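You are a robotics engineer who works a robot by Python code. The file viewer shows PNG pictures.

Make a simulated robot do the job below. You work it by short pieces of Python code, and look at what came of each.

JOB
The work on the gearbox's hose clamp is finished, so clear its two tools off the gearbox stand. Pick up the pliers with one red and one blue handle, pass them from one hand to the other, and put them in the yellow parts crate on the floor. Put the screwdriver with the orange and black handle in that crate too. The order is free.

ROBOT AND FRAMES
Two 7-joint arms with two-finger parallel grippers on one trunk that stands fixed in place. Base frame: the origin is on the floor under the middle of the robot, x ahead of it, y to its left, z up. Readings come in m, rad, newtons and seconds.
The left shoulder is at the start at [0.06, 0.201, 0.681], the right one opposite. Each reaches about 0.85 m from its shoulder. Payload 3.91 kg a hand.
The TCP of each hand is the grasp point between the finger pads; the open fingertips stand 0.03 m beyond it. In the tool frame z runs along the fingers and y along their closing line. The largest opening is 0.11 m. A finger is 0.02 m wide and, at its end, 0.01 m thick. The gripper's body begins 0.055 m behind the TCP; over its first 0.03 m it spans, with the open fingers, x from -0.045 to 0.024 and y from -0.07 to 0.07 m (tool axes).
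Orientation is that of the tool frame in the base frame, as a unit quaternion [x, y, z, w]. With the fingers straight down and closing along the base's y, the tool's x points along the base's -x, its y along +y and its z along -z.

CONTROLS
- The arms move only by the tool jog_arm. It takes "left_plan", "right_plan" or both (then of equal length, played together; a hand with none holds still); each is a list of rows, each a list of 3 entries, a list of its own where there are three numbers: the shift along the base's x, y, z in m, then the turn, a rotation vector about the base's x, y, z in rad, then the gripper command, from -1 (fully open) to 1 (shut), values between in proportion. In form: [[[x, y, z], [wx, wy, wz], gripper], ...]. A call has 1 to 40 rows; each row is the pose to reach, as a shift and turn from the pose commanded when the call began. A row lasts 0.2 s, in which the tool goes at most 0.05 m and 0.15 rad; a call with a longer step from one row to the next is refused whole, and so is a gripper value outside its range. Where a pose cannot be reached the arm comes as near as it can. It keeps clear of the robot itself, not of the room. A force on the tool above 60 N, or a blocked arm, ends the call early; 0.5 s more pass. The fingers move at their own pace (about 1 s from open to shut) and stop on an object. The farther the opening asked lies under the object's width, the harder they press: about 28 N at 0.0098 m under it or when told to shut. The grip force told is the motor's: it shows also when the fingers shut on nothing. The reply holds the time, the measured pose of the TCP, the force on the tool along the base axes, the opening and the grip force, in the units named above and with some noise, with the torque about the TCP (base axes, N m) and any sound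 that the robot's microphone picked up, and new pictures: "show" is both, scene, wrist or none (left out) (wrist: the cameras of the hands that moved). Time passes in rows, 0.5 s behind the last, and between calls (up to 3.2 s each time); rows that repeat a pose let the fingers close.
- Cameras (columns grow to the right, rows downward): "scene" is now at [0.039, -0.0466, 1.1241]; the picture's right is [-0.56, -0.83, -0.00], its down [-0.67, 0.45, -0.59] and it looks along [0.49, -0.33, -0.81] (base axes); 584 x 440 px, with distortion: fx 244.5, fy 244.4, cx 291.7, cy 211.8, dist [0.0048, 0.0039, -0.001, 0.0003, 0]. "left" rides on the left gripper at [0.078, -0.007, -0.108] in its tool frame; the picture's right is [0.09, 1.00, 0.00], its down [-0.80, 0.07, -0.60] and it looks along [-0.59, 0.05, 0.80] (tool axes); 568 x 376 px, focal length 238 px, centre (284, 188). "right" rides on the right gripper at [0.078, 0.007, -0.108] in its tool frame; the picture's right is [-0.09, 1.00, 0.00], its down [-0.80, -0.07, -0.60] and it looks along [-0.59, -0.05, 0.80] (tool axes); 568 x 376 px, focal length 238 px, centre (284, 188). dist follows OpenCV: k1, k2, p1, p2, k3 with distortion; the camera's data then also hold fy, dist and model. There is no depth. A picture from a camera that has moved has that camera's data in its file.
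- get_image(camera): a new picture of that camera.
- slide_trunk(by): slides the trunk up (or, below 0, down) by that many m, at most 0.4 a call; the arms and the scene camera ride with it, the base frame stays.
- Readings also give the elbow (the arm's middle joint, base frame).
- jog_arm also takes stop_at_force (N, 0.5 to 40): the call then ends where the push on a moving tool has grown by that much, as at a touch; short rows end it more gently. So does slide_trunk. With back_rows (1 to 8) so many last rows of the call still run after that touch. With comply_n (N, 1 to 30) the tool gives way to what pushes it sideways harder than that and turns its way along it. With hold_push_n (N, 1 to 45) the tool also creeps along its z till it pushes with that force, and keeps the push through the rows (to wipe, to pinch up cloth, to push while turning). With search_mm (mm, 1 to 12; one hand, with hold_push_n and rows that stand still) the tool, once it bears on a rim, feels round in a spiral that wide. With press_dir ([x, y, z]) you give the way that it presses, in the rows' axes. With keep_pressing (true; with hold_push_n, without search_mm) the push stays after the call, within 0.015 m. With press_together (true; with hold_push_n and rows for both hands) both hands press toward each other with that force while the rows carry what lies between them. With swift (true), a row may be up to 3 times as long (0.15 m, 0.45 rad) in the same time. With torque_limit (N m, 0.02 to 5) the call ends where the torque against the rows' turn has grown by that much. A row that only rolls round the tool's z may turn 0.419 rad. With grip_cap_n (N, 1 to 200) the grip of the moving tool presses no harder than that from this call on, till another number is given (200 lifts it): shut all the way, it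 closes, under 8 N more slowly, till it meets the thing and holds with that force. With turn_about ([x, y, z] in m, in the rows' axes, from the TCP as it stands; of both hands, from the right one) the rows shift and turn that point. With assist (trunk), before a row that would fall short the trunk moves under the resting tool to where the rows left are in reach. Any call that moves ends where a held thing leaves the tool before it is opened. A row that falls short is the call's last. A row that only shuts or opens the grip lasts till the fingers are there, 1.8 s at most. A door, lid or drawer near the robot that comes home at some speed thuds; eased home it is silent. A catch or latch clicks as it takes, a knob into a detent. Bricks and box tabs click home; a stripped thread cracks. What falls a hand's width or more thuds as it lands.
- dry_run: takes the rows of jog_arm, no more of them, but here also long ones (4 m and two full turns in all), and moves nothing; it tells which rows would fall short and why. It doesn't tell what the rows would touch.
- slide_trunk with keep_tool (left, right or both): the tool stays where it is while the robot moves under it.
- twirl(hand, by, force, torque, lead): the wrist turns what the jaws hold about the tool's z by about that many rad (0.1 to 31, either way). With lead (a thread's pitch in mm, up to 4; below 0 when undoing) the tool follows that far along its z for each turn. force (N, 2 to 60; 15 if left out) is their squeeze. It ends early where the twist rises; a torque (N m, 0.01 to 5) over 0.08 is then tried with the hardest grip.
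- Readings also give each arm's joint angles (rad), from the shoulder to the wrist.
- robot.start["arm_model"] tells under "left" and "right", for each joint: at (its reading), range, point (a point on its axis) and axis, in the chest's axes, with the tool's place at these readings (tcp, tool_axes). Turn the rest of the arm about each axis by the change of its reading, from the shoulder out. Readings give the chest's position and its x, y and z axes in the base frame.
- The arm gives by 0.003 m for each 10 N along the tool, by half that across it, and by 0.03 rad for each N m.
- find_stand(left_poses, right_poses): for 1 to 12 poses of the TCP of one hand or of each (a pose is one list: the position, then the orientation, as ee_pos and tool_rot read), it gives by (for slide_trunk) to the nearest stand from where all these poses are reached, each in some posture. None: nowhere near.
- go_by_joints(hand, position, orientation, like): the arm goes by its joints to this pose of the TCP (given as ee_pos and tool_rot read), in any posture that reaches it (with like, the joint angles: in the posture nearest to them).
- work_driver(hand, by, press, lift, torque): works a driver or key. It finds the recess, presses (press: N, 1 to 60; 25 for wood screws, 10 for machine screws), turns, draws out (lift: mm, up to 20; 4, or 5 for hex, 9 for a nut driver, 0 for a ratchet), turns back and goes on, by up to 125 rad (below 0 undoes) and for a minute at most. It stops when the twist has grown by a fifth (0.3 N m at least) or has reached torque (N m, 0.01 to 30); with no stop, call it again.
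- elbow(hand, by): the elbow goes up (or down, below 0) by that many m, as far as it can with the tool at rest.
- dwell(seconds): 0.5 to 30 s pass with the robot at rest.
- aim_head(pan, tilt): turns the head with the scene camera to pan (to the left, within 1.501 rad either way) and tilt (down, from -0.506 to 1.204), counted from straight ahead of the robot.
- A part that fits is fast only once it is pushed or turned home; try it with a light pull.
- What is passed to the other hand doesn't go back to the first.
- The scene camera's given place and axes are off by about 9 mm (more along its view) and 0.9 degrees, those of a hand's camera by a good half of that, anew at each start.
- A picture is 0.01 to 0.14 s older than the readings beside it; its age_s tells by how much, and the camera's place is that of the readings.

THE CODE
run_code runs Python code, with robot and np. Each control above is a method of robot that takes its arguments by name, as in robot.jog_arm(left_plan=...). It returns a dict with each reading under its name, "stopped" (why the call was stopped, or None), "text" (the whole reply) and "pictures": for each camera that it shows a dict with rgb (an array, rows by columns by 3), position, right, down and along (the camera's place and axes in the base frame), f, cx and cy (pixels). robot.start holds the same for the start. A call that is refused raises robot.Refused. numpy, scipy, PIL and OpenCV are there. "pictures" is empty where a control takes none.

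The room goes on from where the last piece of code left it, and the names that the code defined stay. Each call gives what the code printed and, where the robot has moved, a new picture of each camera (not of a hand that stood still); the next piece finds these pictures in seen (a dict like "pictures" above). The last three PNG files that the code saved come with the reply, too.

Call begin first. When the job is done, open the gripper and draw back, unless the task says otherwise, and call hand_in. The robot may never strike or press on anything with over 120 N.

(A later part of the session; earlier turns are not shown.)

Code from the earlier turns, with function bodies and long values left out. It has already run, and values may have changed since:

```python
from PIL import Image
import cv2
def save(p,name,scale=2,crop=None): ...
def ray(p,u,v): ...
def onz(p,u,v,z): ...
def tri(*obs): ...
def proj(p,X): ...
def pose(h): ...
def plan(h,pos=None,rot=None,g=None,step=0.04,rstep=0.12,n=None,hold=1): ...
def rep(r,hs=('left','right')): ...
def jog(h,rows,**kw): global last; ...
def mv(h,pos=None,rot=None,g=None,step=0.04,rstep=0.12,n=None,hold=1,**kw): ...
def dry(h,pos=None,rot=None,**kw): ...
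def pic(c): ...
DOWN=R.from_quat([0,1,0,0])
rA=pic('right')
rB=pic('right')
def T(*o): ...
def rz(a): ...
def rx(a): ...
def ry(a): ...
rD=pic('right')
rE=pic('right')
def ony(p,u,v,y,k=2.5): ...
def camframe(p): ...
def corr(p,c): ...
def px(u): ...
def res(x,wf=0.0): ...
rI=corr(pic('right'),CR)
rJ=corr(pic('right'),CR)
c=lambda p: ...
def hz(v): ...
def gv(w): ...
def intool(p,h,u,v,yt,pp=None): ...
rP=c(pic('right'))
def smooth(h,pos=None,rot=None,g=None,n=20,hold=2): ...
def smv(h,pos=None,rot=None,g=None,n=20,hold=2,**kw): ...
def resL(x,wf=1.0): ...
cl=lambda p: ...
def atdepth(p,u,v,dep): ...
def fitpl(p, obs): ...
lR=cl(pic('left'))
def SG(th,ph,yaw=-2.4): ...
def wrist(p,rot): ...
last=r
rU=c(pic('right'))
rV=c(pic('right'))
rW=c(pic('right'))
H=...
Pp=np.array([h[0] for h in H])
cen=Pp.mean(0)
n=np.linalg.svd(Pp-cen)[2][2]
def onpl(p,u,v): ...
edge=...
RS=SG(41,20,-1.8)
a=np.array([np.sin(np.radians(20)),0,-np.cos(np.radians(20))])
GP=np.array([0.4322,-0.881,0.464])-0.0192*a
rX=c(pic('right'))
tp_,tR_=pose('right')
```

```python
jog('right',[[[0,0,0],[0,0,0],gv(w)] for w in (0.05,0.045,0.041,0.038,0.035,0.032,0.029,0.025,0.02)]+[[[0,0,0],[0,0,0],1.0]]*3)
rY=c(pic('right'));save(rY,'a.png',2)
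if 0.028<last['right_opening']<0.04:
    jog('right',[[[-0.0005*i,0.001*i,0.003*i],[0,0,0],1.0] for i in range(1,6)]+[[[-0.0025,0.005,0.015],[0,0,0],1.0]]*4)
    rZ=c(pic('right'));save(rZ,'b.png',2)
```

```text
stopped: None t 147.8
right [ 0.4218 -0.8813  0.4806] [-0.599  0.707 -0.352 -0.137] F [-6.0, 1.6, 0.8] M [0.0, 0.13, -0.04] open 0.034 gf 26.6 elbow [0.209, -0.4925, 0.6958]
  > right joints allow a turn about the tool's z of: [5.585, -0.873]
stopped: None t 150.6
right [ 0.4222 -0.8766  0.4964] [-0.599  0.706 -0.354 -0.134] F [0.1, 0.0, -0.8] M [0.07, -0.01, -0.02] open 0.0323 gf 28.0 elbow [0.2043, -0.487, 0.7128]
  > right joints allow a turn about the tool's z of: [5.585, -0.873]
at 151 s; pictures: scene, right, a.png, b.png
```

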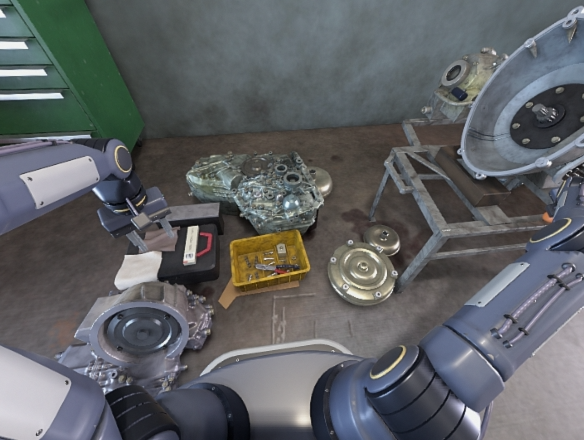

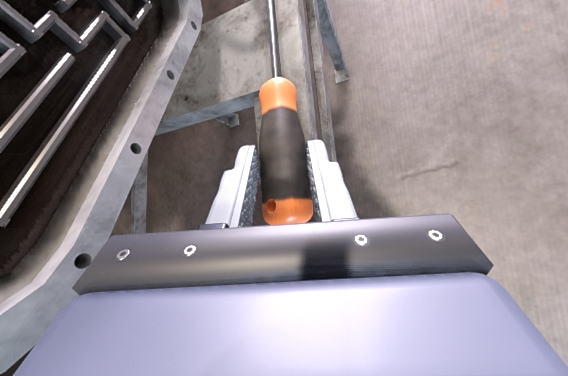

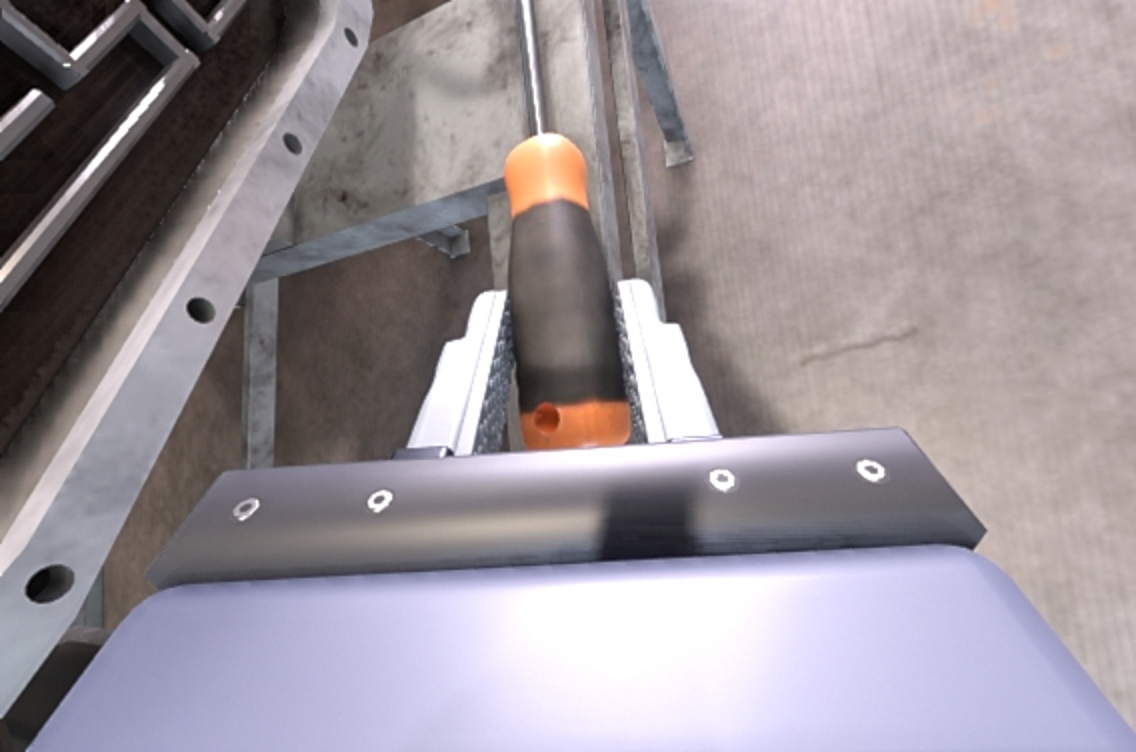

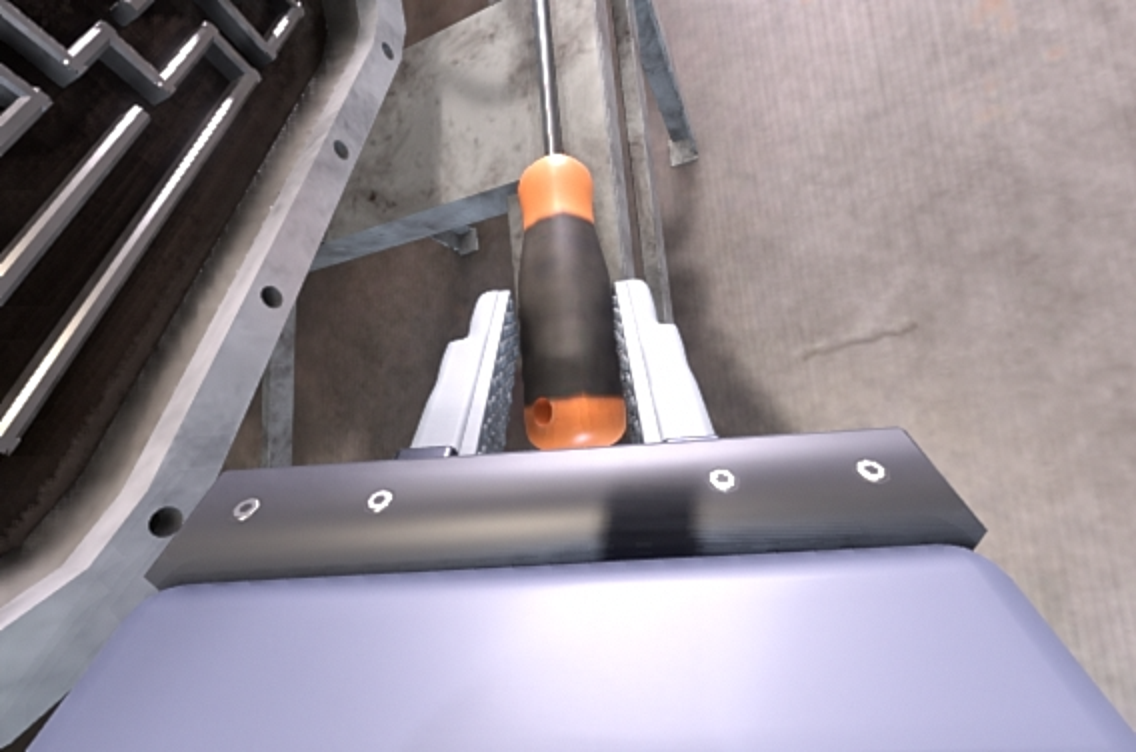

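```python
rZ2=c(pic('right'))
ims=[cv2.resize(p['rgb'][40:240,225:345],None,fx=4.5,fy=4.5,interpolation=cv2.INTER_CUBIC) for p in (rX,rY,rZ2)]
Image.fromarray(np.hstack(ims)).save('a.png')
def orange(p):
    a=p['rgb'].astype(float);m=(a[...,0]-a[...,2]>60)&(a[...,0]>a[...,1]*1.2)
    m[:,:240]=0;m[:,330:]=0
    out=[]
    for r0_,r1_ in ((55,125),(190,230)):
        rows=[(v,np.where(m[v])[0]) for v in range(r0_,r1_) if m[v].sum()>10]
        w=[(x.max()-x.min()+1,v,(x.max()+x.min())/2) for v,x in rows];w.sort(reverse=True)
        out.append((np.mean(w[:6],axis=0),rows[0][0],rows[-1][0]))
    return out
for p in (rV,rW,rX,rY,rZ2): print(orange(p))
for p in (rW,rX): print((np.array([0.4325,-0.868,0.465])-p['position'])@p['along'],(np.array([0.43,-0.953,0.462])-p['position'])@p['along'])
```

```text
[(array([ 25.6667, 121.5   , 275.    ]), 119, 124), (array([ 36. , 211.5, 281.5]), 201, 221)]
[(array([ 32. , 103.5, 288.5]), 92, 114), (array([ 43. , 198.5, 297. ]), 190, 213)]
[(array([ 41. ,  87.5, 276. ]), 73, 104), (array([ 55. , 211.5, 285. ]), 202, 224)]
[(array([ 41. ,  87.5, 272. ]), 75, 103), (array([ 54.3333, 212.8333, 287.3333]), 201, 223)]
[(array([ 38. ,  96.5, 277.5]), 83, 110), (array([ 50. , 208.5, 287.5]), 198, 223)]
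0.1897777664491384 0.20519534199315367
0.1505688989785859 0.15993641179411325
at 151 s; pictures: a.png
```

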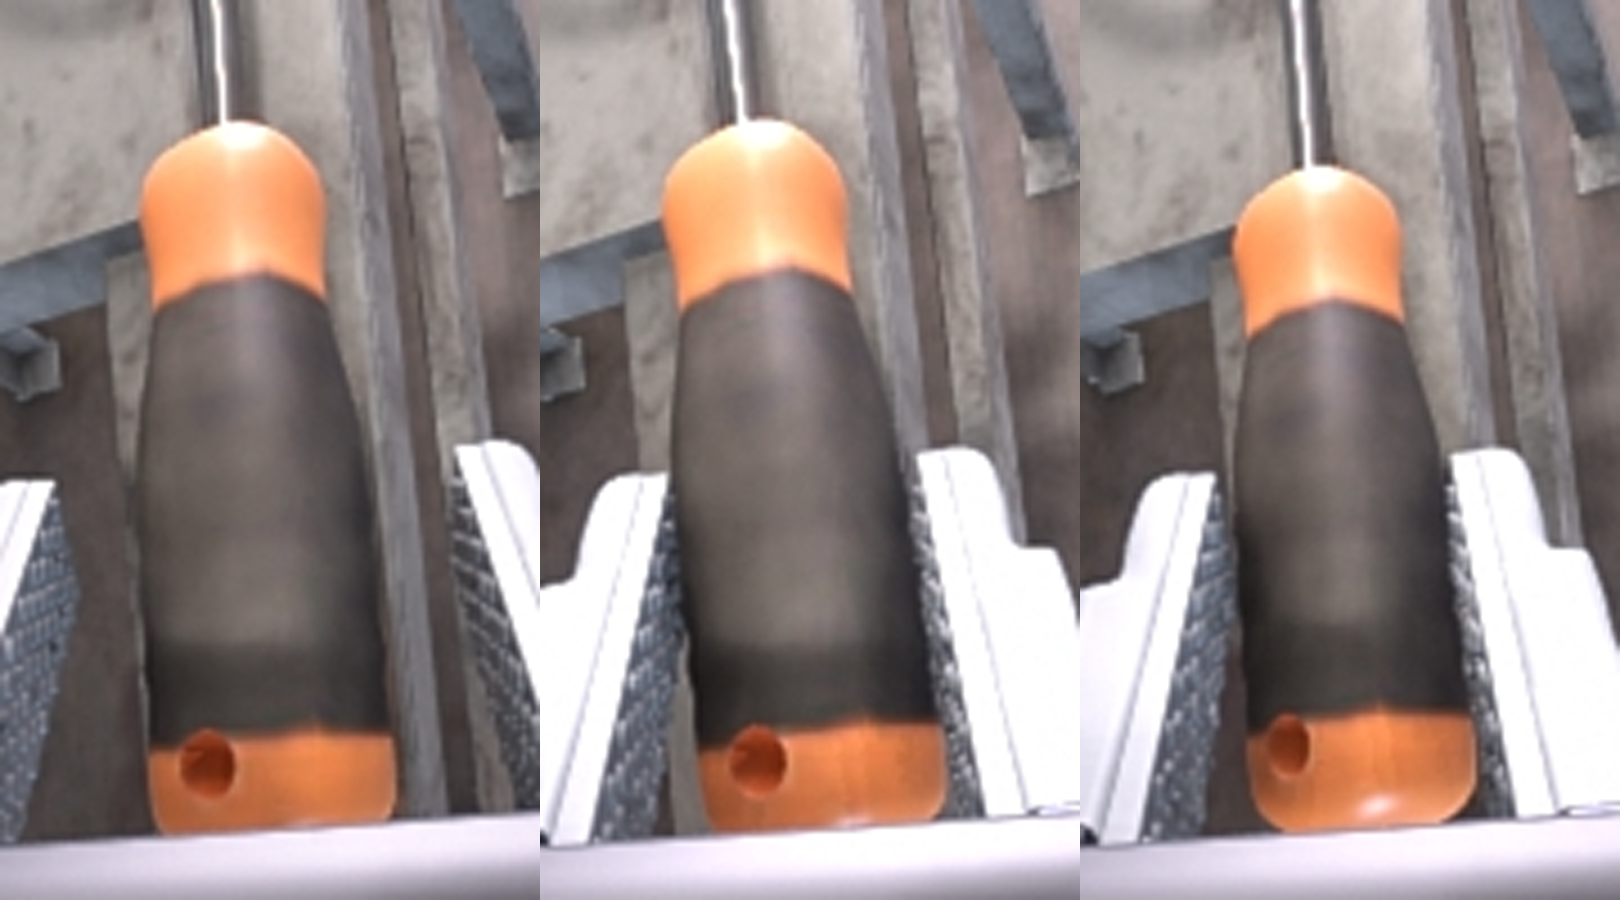

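```python
def sdpos(p,ub,vb,wb,uc,vc,wc):
    b=atdepth(p,(ub+0.5)*2.5,vb*2.5,0.0345*238/wb);cc=atdepth(p,(uc+0.5)*2.5,vc*2.5,0.0276*238/wc)
    return b,cc
print('rW',sdpos(rW,297,196,43.2,288.5,103,32))
print('rX',sdpos(rX,285,210,55,276,87.5,41))
print('rY',sdpos(rY,287.3,210,54.5,272,87.5,41))
print('rZ',sdpos(rZ2,287.5,206,50.3,277.5,96.5,38))
def plane(p,a_,b_,k=2.5):
    o,d1=ray(p,a_[0]/k,a_[1]/k);_,d2=ray(p,b_[0]/k,b_[1]/k);n=np.cross(d1,d2);return o,n/np.linalg.norm(n)
def linept(pls,y):
    A=np.array([[n[0],n[2]] for o,n in pls]);b=np.array([n@o-n[1]*y for o,n in pls]);x=np.linalg.lstsq(A,b,rcond=None)[0];return x,A@x-b
save(rU,'a.png',6,(220,20,320,230));save(rP,'b.png',6,(240,0,340,230));save(rX,'c.png',6,(240,0,340,230))
```

```text
rW (array([ 0.4327, -0.8684,  0.4648]), array([ 0.4314, -0.9497,  0.4619]))
rX (array([ 0.4326, -0.8685,  0.4665]), array([ 0.4319, -0.9508,  0.4623]))
rY (array([ 0.4294, -0.8679,  0.4648]), array([ 0.4315, -0.9506,  0.4629]))
rZ (array([ 0.4338, -0.8644,  0.4697]), array([ 0.4337, -0.9441,  0.4664]))
at 151 s; pictures: a.png, b.png, c.png
```

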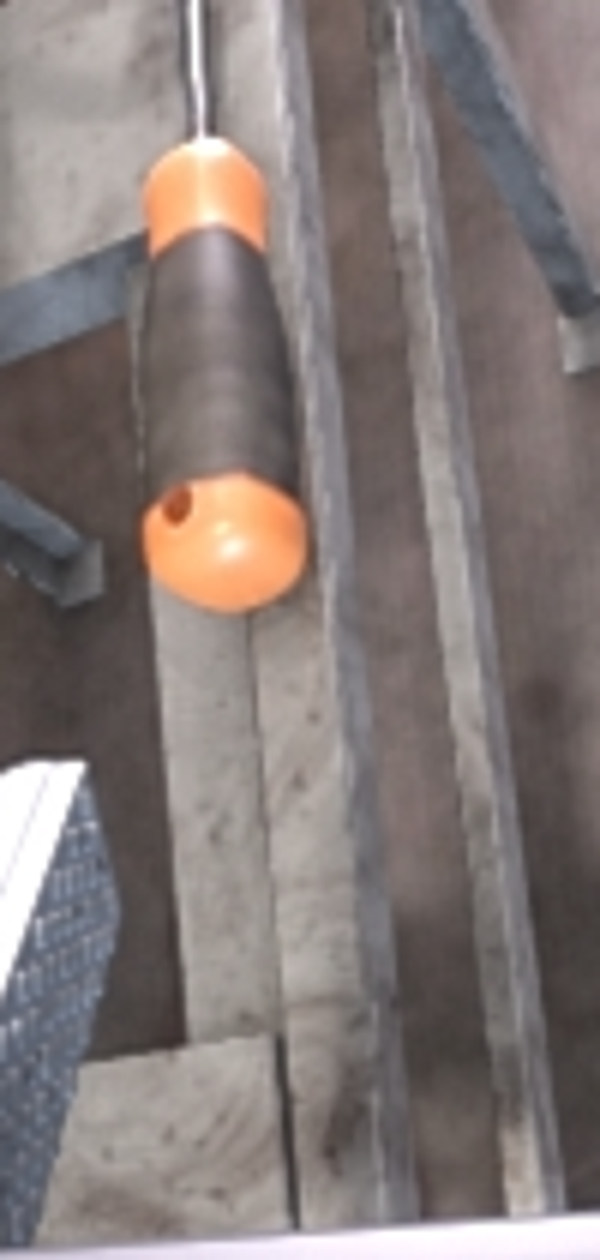

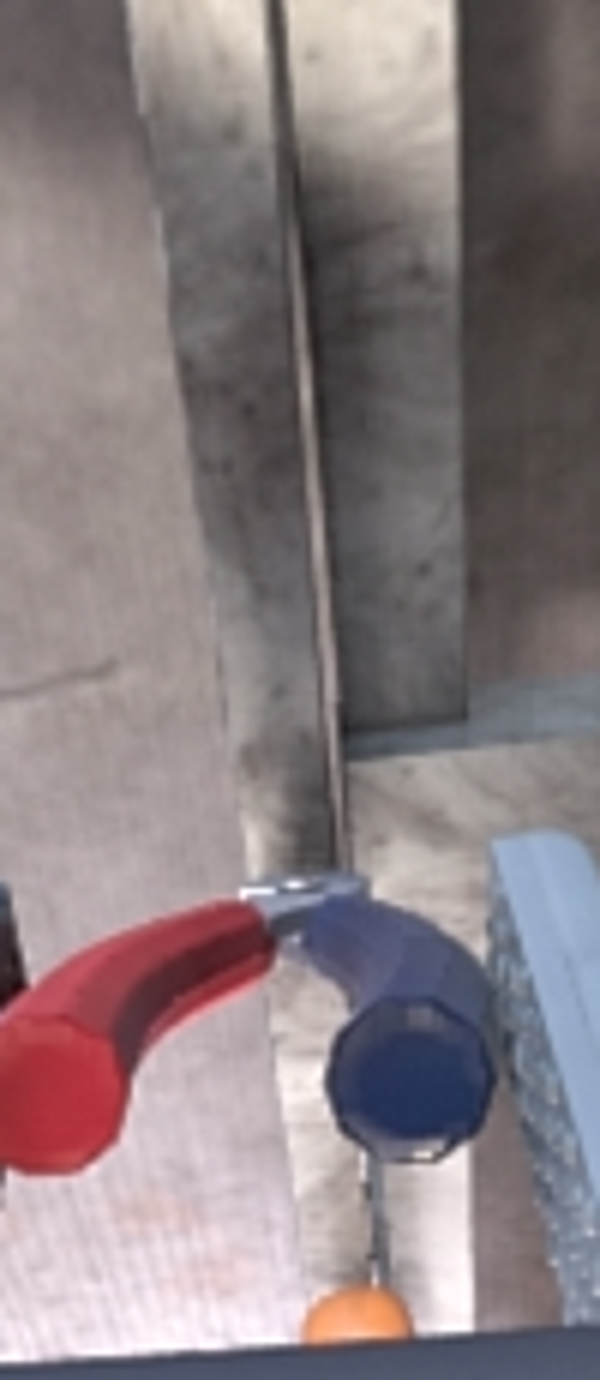

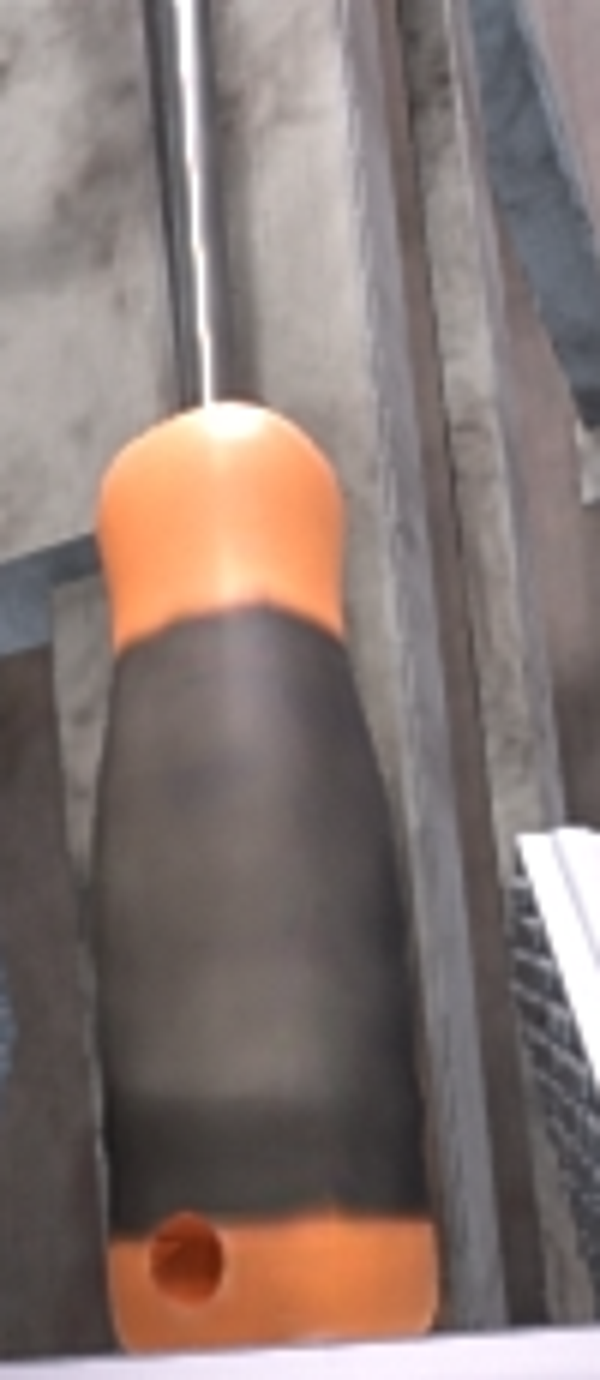

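```python
jog('right',[[[-0.0003*i,0,-0.0011*i],[0,0,0],1.0] for i in range(1,5)]+[[[-0.0012,0,-0.0044],[0,0,0],1.0]]*2,stop_at_force=3)
jog('right',[[[0,0,0],[0,0,0],gv(w)] for w in (0.026,0.030,0.033,0.036,0.040,0.045,0.05,0.05,0.05)])
r=robot.dwell(seconds=1.0);last=r
r2a=c(pic('right'));save(r2a,'a.png',2.5);print(orange(r2a))
o=orange(r2a);print(sdpos(r2a,o[1][0][2],o[1][0][1]-2,o[1][0][0],o[0][0][2],o[0][0][1],o[0][0][0]))
```

```text
stopped: stopped in row 5 (right hand): the force on the tool changed by as much as was asked; the commanded pose now lies on the row's line, as far along as the tool got t 152.1
right [ 0.4204 -0.8752  0.4949] [-0.6    0.704 -0.357 -0.133] F [0.5, 0.2, 0.6] M [0.04, -0.02, 0.04] open 0.0323 gf 27.7 elbow [0.1989, -0.4898, 0.7145]
  > right joints allow a turn about the tool's z of: [5.585, -0.873]
  > stopped in row 5 (right hand): the force on the tool changed by as much as was asked; the commanded pose now lies on the row's line, as far along as the tool got
stopped: None t 158.8
right [ 0.4205 -0.8752  0.4949] [-0.598  0.705 -0.355 -0.136] F [0.3, 0.9, -0.5] M [-0.01, 0.04, -0.01] open 0.0504 gf 0.2 elbow [0.2026, -0.4914, 0.7144]
  > right joints allow a turn about the tool's z of: [5.585, -0.873]
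[(array([ 38.5 ,  93.5 , 279.25]), 80, 110), (array([ 49.5 , 211.  , 285.75]), 200, 223)]
(array([ 0.4352, -0.8628,  0.4649]), array([ 0.4307, -0.9453,  0.4655]))
at 160 s; pictures: scene, right, a.png
```

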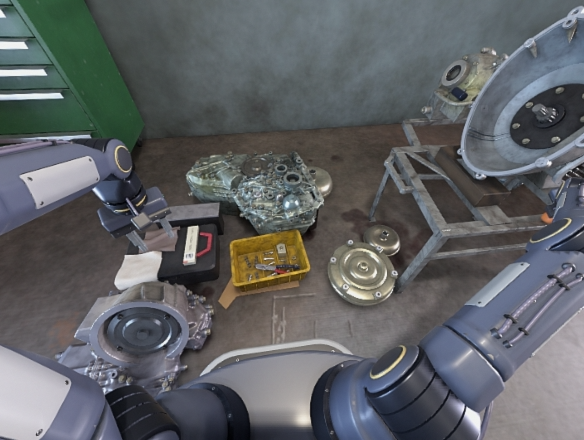

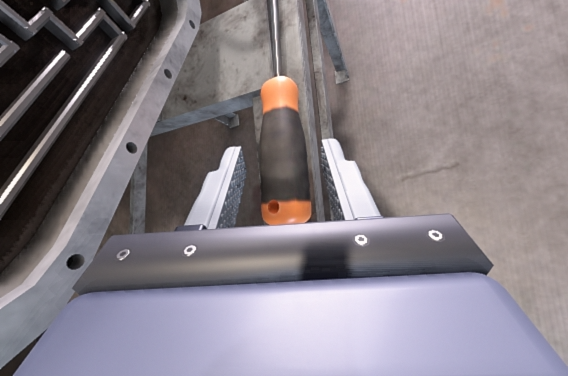

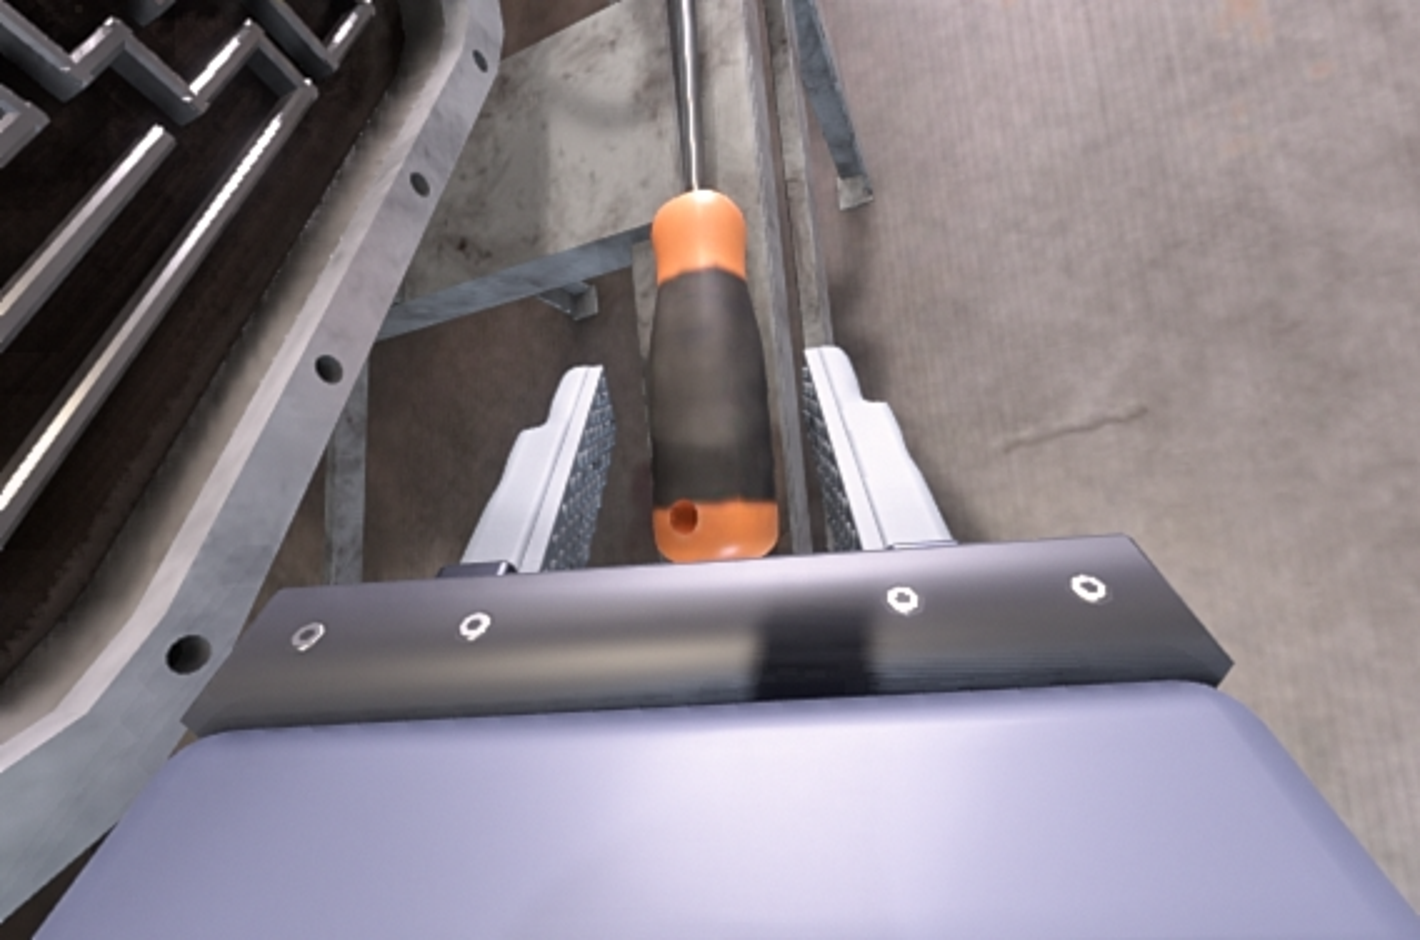

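```python
RS=SG(41,19,-2.5);a=np.array([np.sin(np.radians(19)),0,-np.cos(np.radians(19))])
Pd=lambda d:np.array([0.4337,-0.879,0.465])-(0.0292-d)*a
mv('right',Pd(-0.002),RS,g=gv(0.041),step=0.003,hold=5)
r2b=c(pic('right'));save(r2b,'a.png',2)
mv('right',Pd(0.0135),RS,step=0.0012,hold=2,stop_at_force=2)
r2c=c(pic('right'));save(r2c,'b.png',2)
tp_,tR_=pose('right');print('near corner',tp_+tR_.apply([-0.01,0.0205,0.03]))
o=orange(r2c);print(o,sdpos(r2c,o[1][0][2],o[1][0][1]-2,o[1][0][0],o[0][0][2],o[0][0][1],o[0][0][0]))
```

```text
stopped: None t 161.3
right [ 0.4251 -0.8793  0.4944] [-0.598  0.705 -0.354 -0.142] F [-0.7, -0.3, 0.9] M [0.05, -0.01, -0.04] open 0.0415 gf 0.0 elbow [0.2084, -0.4913, 0.7002]
  > right joints allow a turn about the tool's z of: [5.585, -0.873]
stopped: stopped in row 11 (right hand): the force on the tool changed by as much as was asked; the commanded pose now lies on the row's line, as far along as the tool got t 164.1
right [ 0.4267 -0.8785  0.4846] [-0.597  0.708 -0.35  -0.142] F [0.2, 1.2, 1.2] M [0.01, 0.0, 0.01] open 0.0412 gf 0.1 elbow [0.2136, -0.4911, 0.6955]
  > right joints allow a turn about the tool's z of: [5.585, -0.873]
  > stopped in row 11 (right hand): the force on the tool changed by as much as was asked; the commanded pose now lies on the row's line, as far along as the tool got
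near corner [ 0.4163 -0.8901  0.4503]
[(array([ 40.6667,  89.8333, 278.8333]), 77, 108), (array([ 53. , 213.5, 288. ]), 204, 223)] (array([ 0.4356, -0.863 ,  0.4638]), array([ 0.432 , -0.9453,  0.4632]))
at 164 s; pictures: scene, right, a.png, b.png
```

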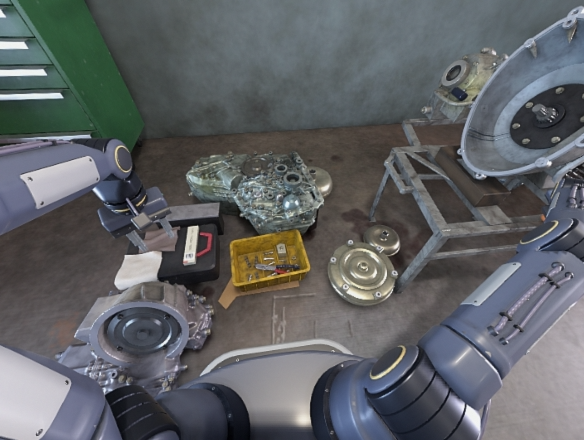

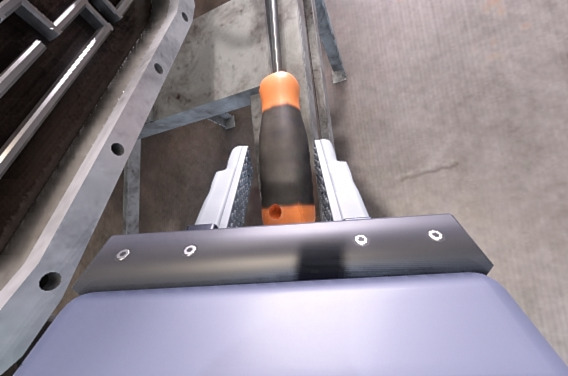

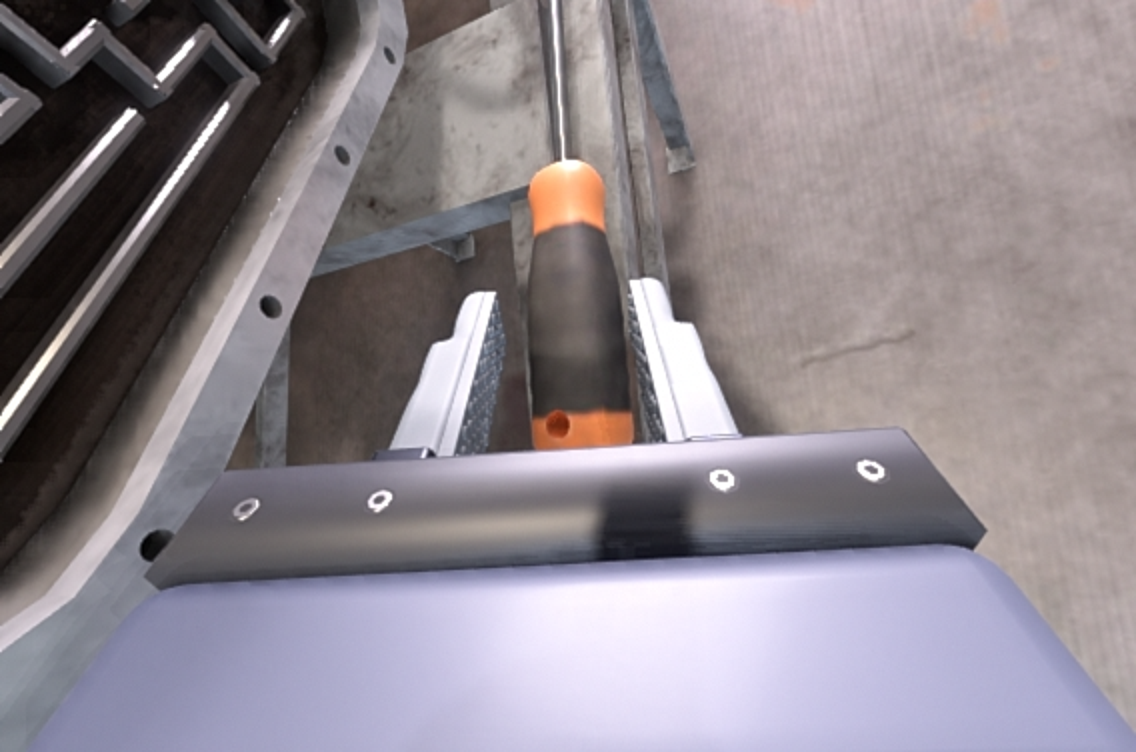

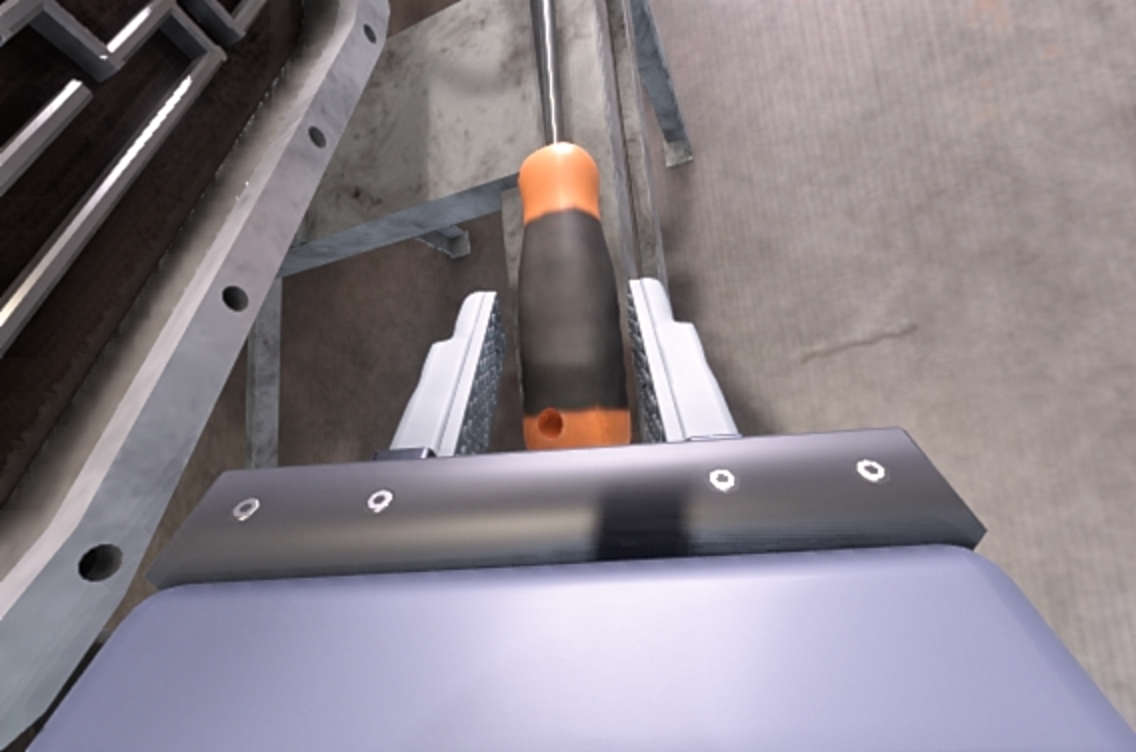

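```python
jog('right',[[[0,0,0.0003],[0,0,0],gv(w)] for w in (0.037,0.035,0.033,0.031,0.028,0.024,0.02)]+[[[0,0,0.0003],[0,0,0],1.0]]*4)
r2d=c(pic('right'));print(orange(r2d));save(r2d,'a.png',2)
if np.linalg.norm(last['right_wrist_force'])<4:
    jog('right',[[[-0.0004*i,0.0003*i,0.0015*i],[0,0,0],1.0] for i in range(1,9)]+[[[-0.0032,0.0024,0.012],[0,0,0],1.0]]*4)
    r2e=c(pic('right'));print(orange(r2e));save(r2e,'b.png',2)
```

```text
stopped: None t 167.3
right [ 0.4262 -0.8809  0.4852] [-0.596  0.709 -0.35  -0.141] F [1.3, -0.1, 1.9] M [0.02, -0.08, 0.01] open 0.0327 gf 26.7 elbow [0.2066, -0.4896, 0.6941]
  > right joints allow a turn about the tool's z of: [5.585, -0.873]
[(array([ 40.6667,  92.5   , 278.1667]), 79, 108), (array([ 52. , 215.5, 285.5]), 205, 223)]
stopped: None t 169.8
right [ 0.4232 -0.877   0.4963] [-0.596  0.709 -0.35  -0.141] F [0.5, 0.0, 0.3] M [0.05, 0.0, 0.0] open 0.0327 gf 27.0 elbow [0.2077, -0.4899, 0.7084]
  > right joints allow a turn about the tool's z of: [5.585, -0.873]
[(array([ 40. ,  94.5, 278.5]), 78, 108), (array([ 52. , 216.5, 285.5]), 205, 223)]
at 170 s; pictures: scene, right, a.png, b.png
```

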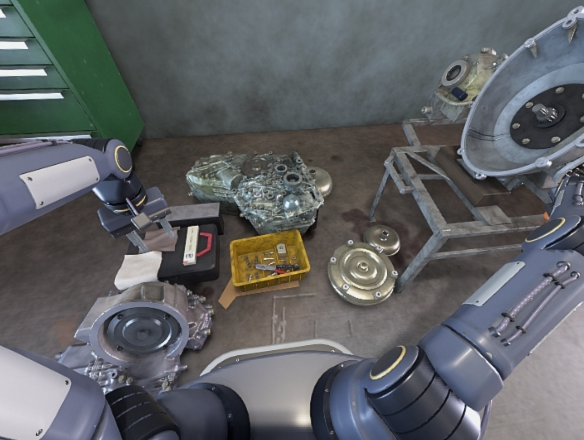

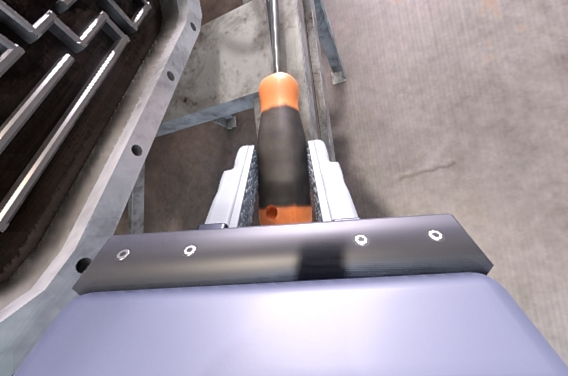

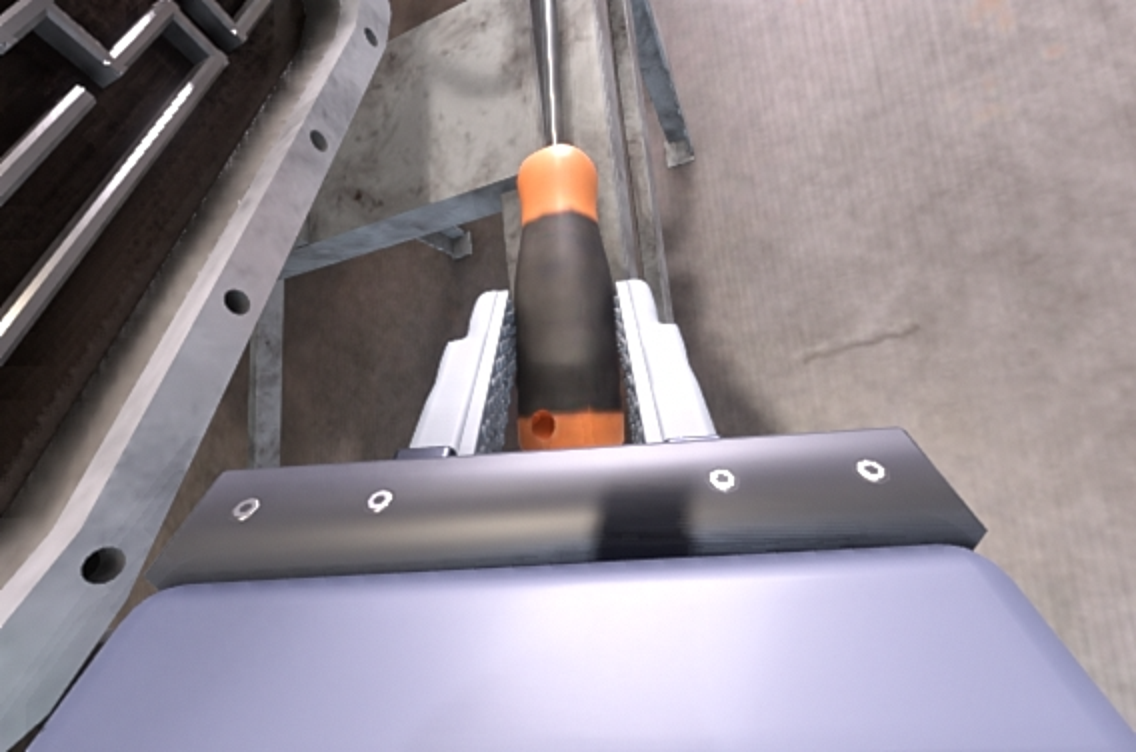

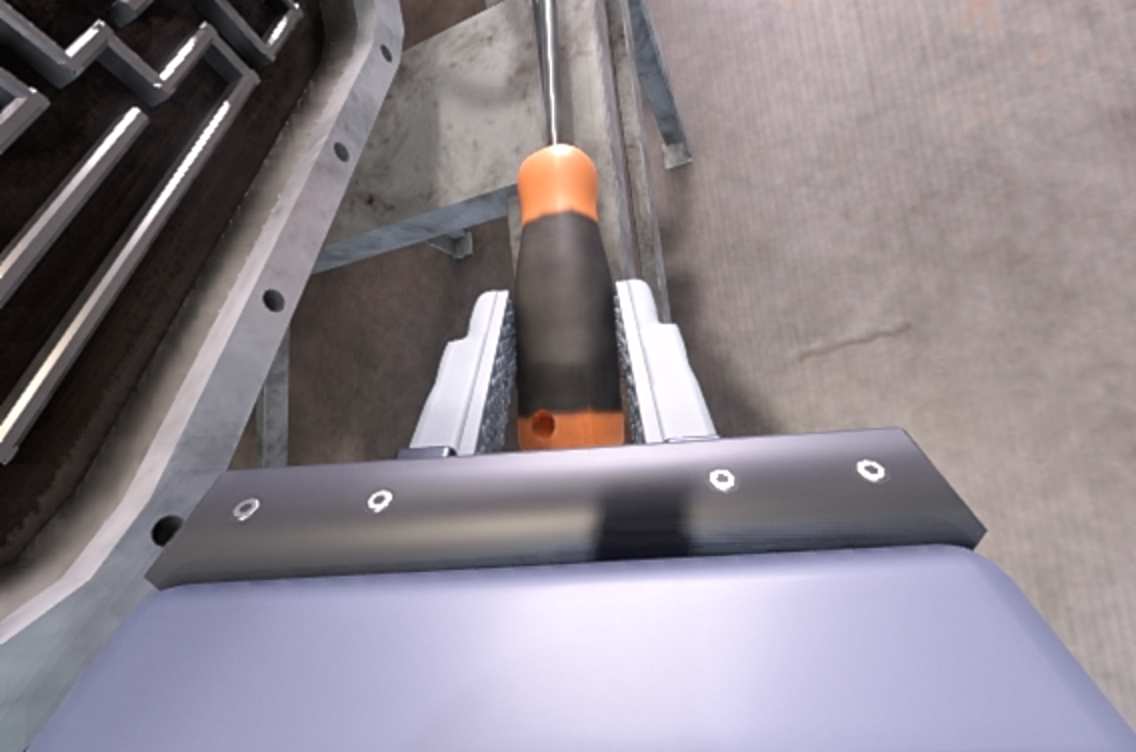

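```python
smv('right',[0.41,-0.80,0.52],n=12)
p=c(pic('right'));print(orange(p))
smv('right',[0.40,-0.55,0.55],n=24)
r2f=c(pic('right'));print(orange(r2f));save(r2f,'a.png',2)
print(last['right_joint angles'])
```

```text
stopped: None t 172.8
right [ 0.4103 -0.8002  0.5211] [-0.596  0.709 -0.35  -0.141] F [-0.3, -0.5, -0.3] M [0.05, -0.01, 0.01] open 0.0327 gf 26.6 elbow [0.197, -0.438, 0.8031]
  > right joints allow a turn about the tool's z of: [5.934, -1.222]
[(array([ 40.6667,  92.8333, 278.1667]), 80, 109), (array([ 52. , 217.5, 285.5]), 206, 224)]
stopped: None t 178.6
right [ 0.3997 -0.5507  0.5504] [-0.596  0.709 -0.35  -0.141] F [-0.1, -0.3, -1.5] M [0.03, 0.0, 0.02] open 0.0327 gf 26.7 elbow [0.1525, -0.3041, 0.9103]
  > right joints allow a turn about the tool's z of: [6.109, -2.094]
[(array([ 40.3333,  93.8333, 278.3333]), 80, 109), (array([ 52. , 216.5, 285.5]), 206, 223)]
[-0.089, 0.279, -0.709, 1.911, -1.36, 0.543, -0.899]
at 179 s; pictures: scene, right, a.png
```

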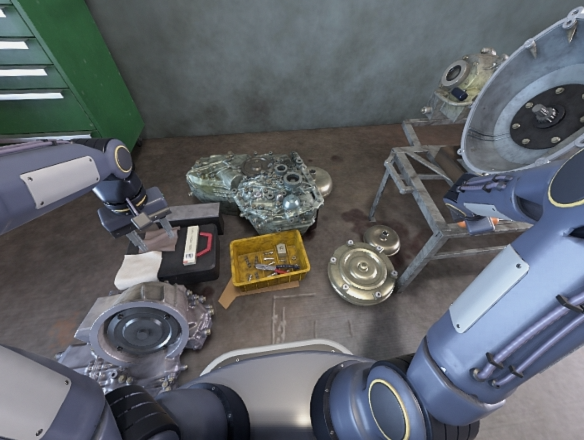

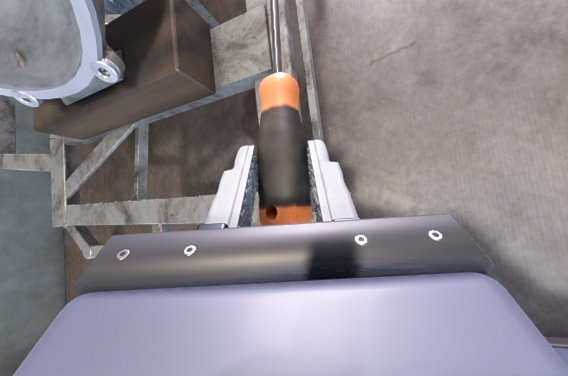

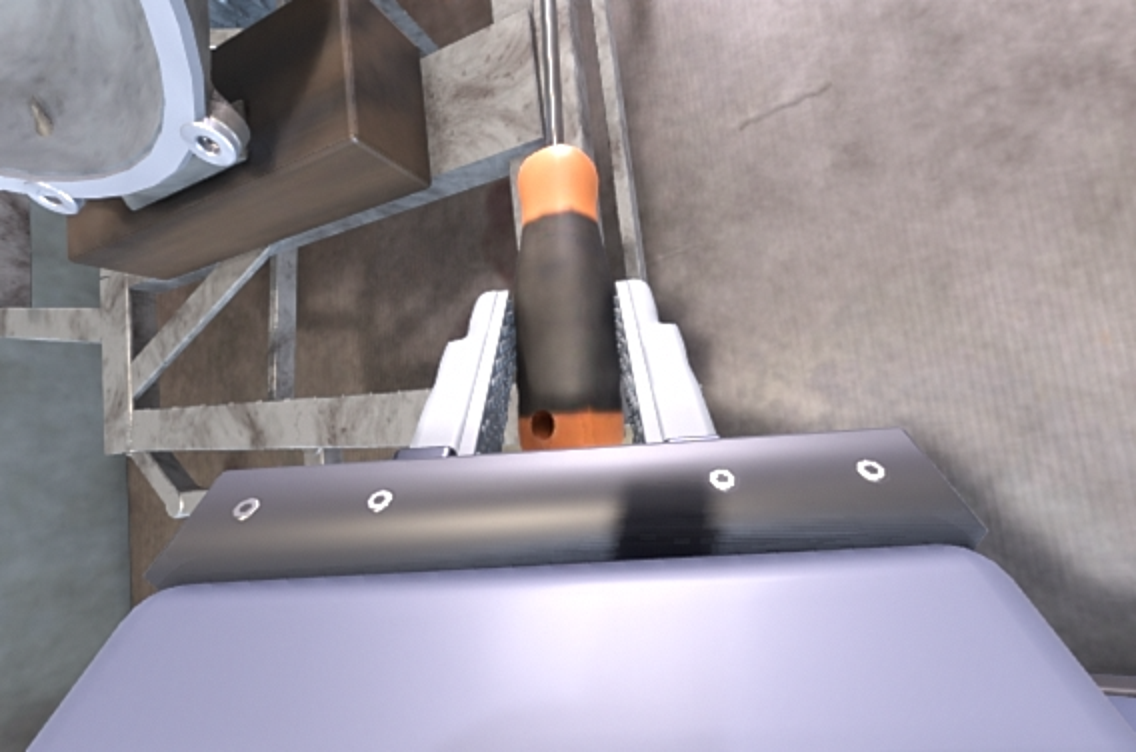

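```python
print('pliers in crate',[onz(lR,u/2,v/2,0.043) for u,v in [(603,152),(643,170),(565,300),(543,350),(520,404)]])
print('block',[onz(lR,u/2,v/2,0.047) for u,v in [(478,204),(474,258),(410,253)]])
print('rim inner',[onz(lR,u/2,v/2,0.108) for u,v in [(500,72),(685,220),(350,220)]])
smv('right',[0.50,-0.30,0.58],SG(25,10,0),n=20)
smv('right',[0.52,-0.20,0.55],rz(90)*DOWN,n=14)
print(orange(c(pic('right'))),last['right_joint angles'])
rows=[[[0,0,0],[0,0,-np.pi*(1-np.cos(np.pi*i/36))/2],1.0] for i in range(1,37)]
print(robot.dry_run(right_plan=rows)['text'])
```

```text
pliers in crate [array([ 0.5816, -0.1291,  0.043 ]), array([ 0.5506, -0.1224,  0.043 ]), array([ 0.5906, -0.0206,  0.043 ]), array([0.6009, 0.0202, 0.043 ]), array([0.6119, 0.0659, 0.043 ])]
block [array([ 0.6642, -0.0773,  0.047 ]), array([ 0.662 , -0.0394,  0.047 ]), array([ 0.7081, -0.0348,  0.047 ])]
rim inner [array([ 0.6518, -0.1432,  0.108 ]), array([ 0.529 , -0.0832,  0.108 ]), array([ 0.7278, -0.0475,  0.108 ])]
stopped: None t 183.1
right [ 0.5019 -0.2999  0.5779] [-0.675  0.7   -0.215 -0.092] F [-0.8, -0.2, -1.4] M [0.05, 0.07, -0.03] open 0.0327 gf 27.2 elbow [0.1922, -0.2566, 0.9062]
  > right joints allow a turn about the tool's z of: [5.411, -1.92]
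stopped: None t 186.4
right [ 0.5178 -0.1985  0.5514] [ 0.708 -0.706 -0.003  0.002] F [-0.7, -0.2, -0.9] M [-0.01, 0.0, 0.0] open 0.0327 gf 26.6 elbow [0.2409, -0.264, 0.8857]
  > right joints allow a turn about the tool's z of: [5.236, -1.92]
[(array([ 60. ,  92.5, 269.5]), 73, 124), (array([ 53. , 213.5, 285. ]), 205, 224)] [-0.218, 0.572, -0.147, 1.463, -0.29, 1.166, -1.36]
every row is in reach
at 186 s; pictures: scene, right
```

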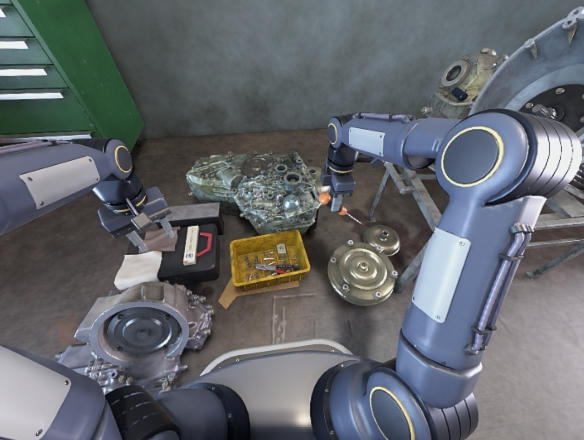

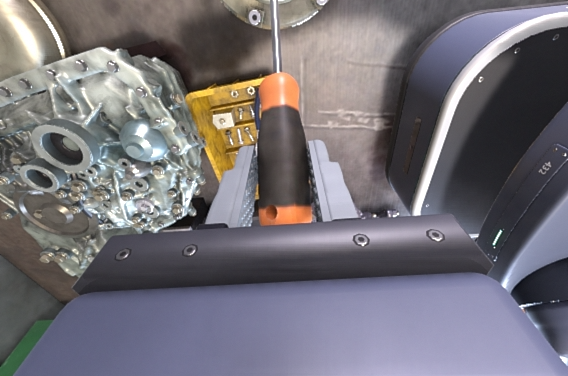

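```python
jog('right',rows+[rows[-1]]*2)
r=robot.slide_trunk(by=-0.04);last=r;print(r['trunk travel left (down, up)'])
RPL=rz(1)*ry(-11)*rx(35)*rz(-90)*DOWN
smv('right',[0.60,-0.06,0.36],RPL,n=20)
smv('right',[0.625,-0.04,0.22],RPL,n=14)
print(last['right_joint angles'])
r3a=c(pic('right'));save(r3a,'a.png',2.5)
save(pic('scene'),'c.png',7,(215,195,335,305))
dry('right',[0.635,-0.038,0.07],RPL)
```

```text
stopped: None t 194.1
right [ 0.52   -0.1991  0.5505] [0.706 0.708 0.001 0.001] F [0.3, 1.0, -0.2] M [-0.04, -0.01, -0.03] open 0.0327 gf 27.0 elbow [0.2371, -0.1591, 0.8867]
  > right joints allow a turn about the tool's z of: [2.094, -5.061]
[-0.005, 0.585]
stopped: None t 199.7
right [ 0.5995 -0.0604  0.3587] [ 0.647  0.695  0.274 -0.15 ] F [-0.9, 0.7, -1.6] M [-0.01, 0.03, 0.01] open 0.0327 gf 26.7 elbow [0.3466, -0.2042, 0.744]
  > right joints allow a turn about the tool's z of: [2.269, -5.061]
stopped: None t 203.0
right [ 0.6251 -0.0397  0.2195] [ 0.645  0.698  0.275 -0.15 ] F [0.6, 0.2, -1.0] M [-0.05, 0.0, 0.02] open 0.0327 gf 26.7 elbow [0.3955, -0.1951, 0.624]
  > right joints allow a turn about the tool's z of: [2.269, -4.712]
[-0.08, 1.41, -0.232, 1.042, 0.824, 0.691, 0.878]
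every row is in reach
at 203 s; pictures: scene, right, left, a.png, c.png
```

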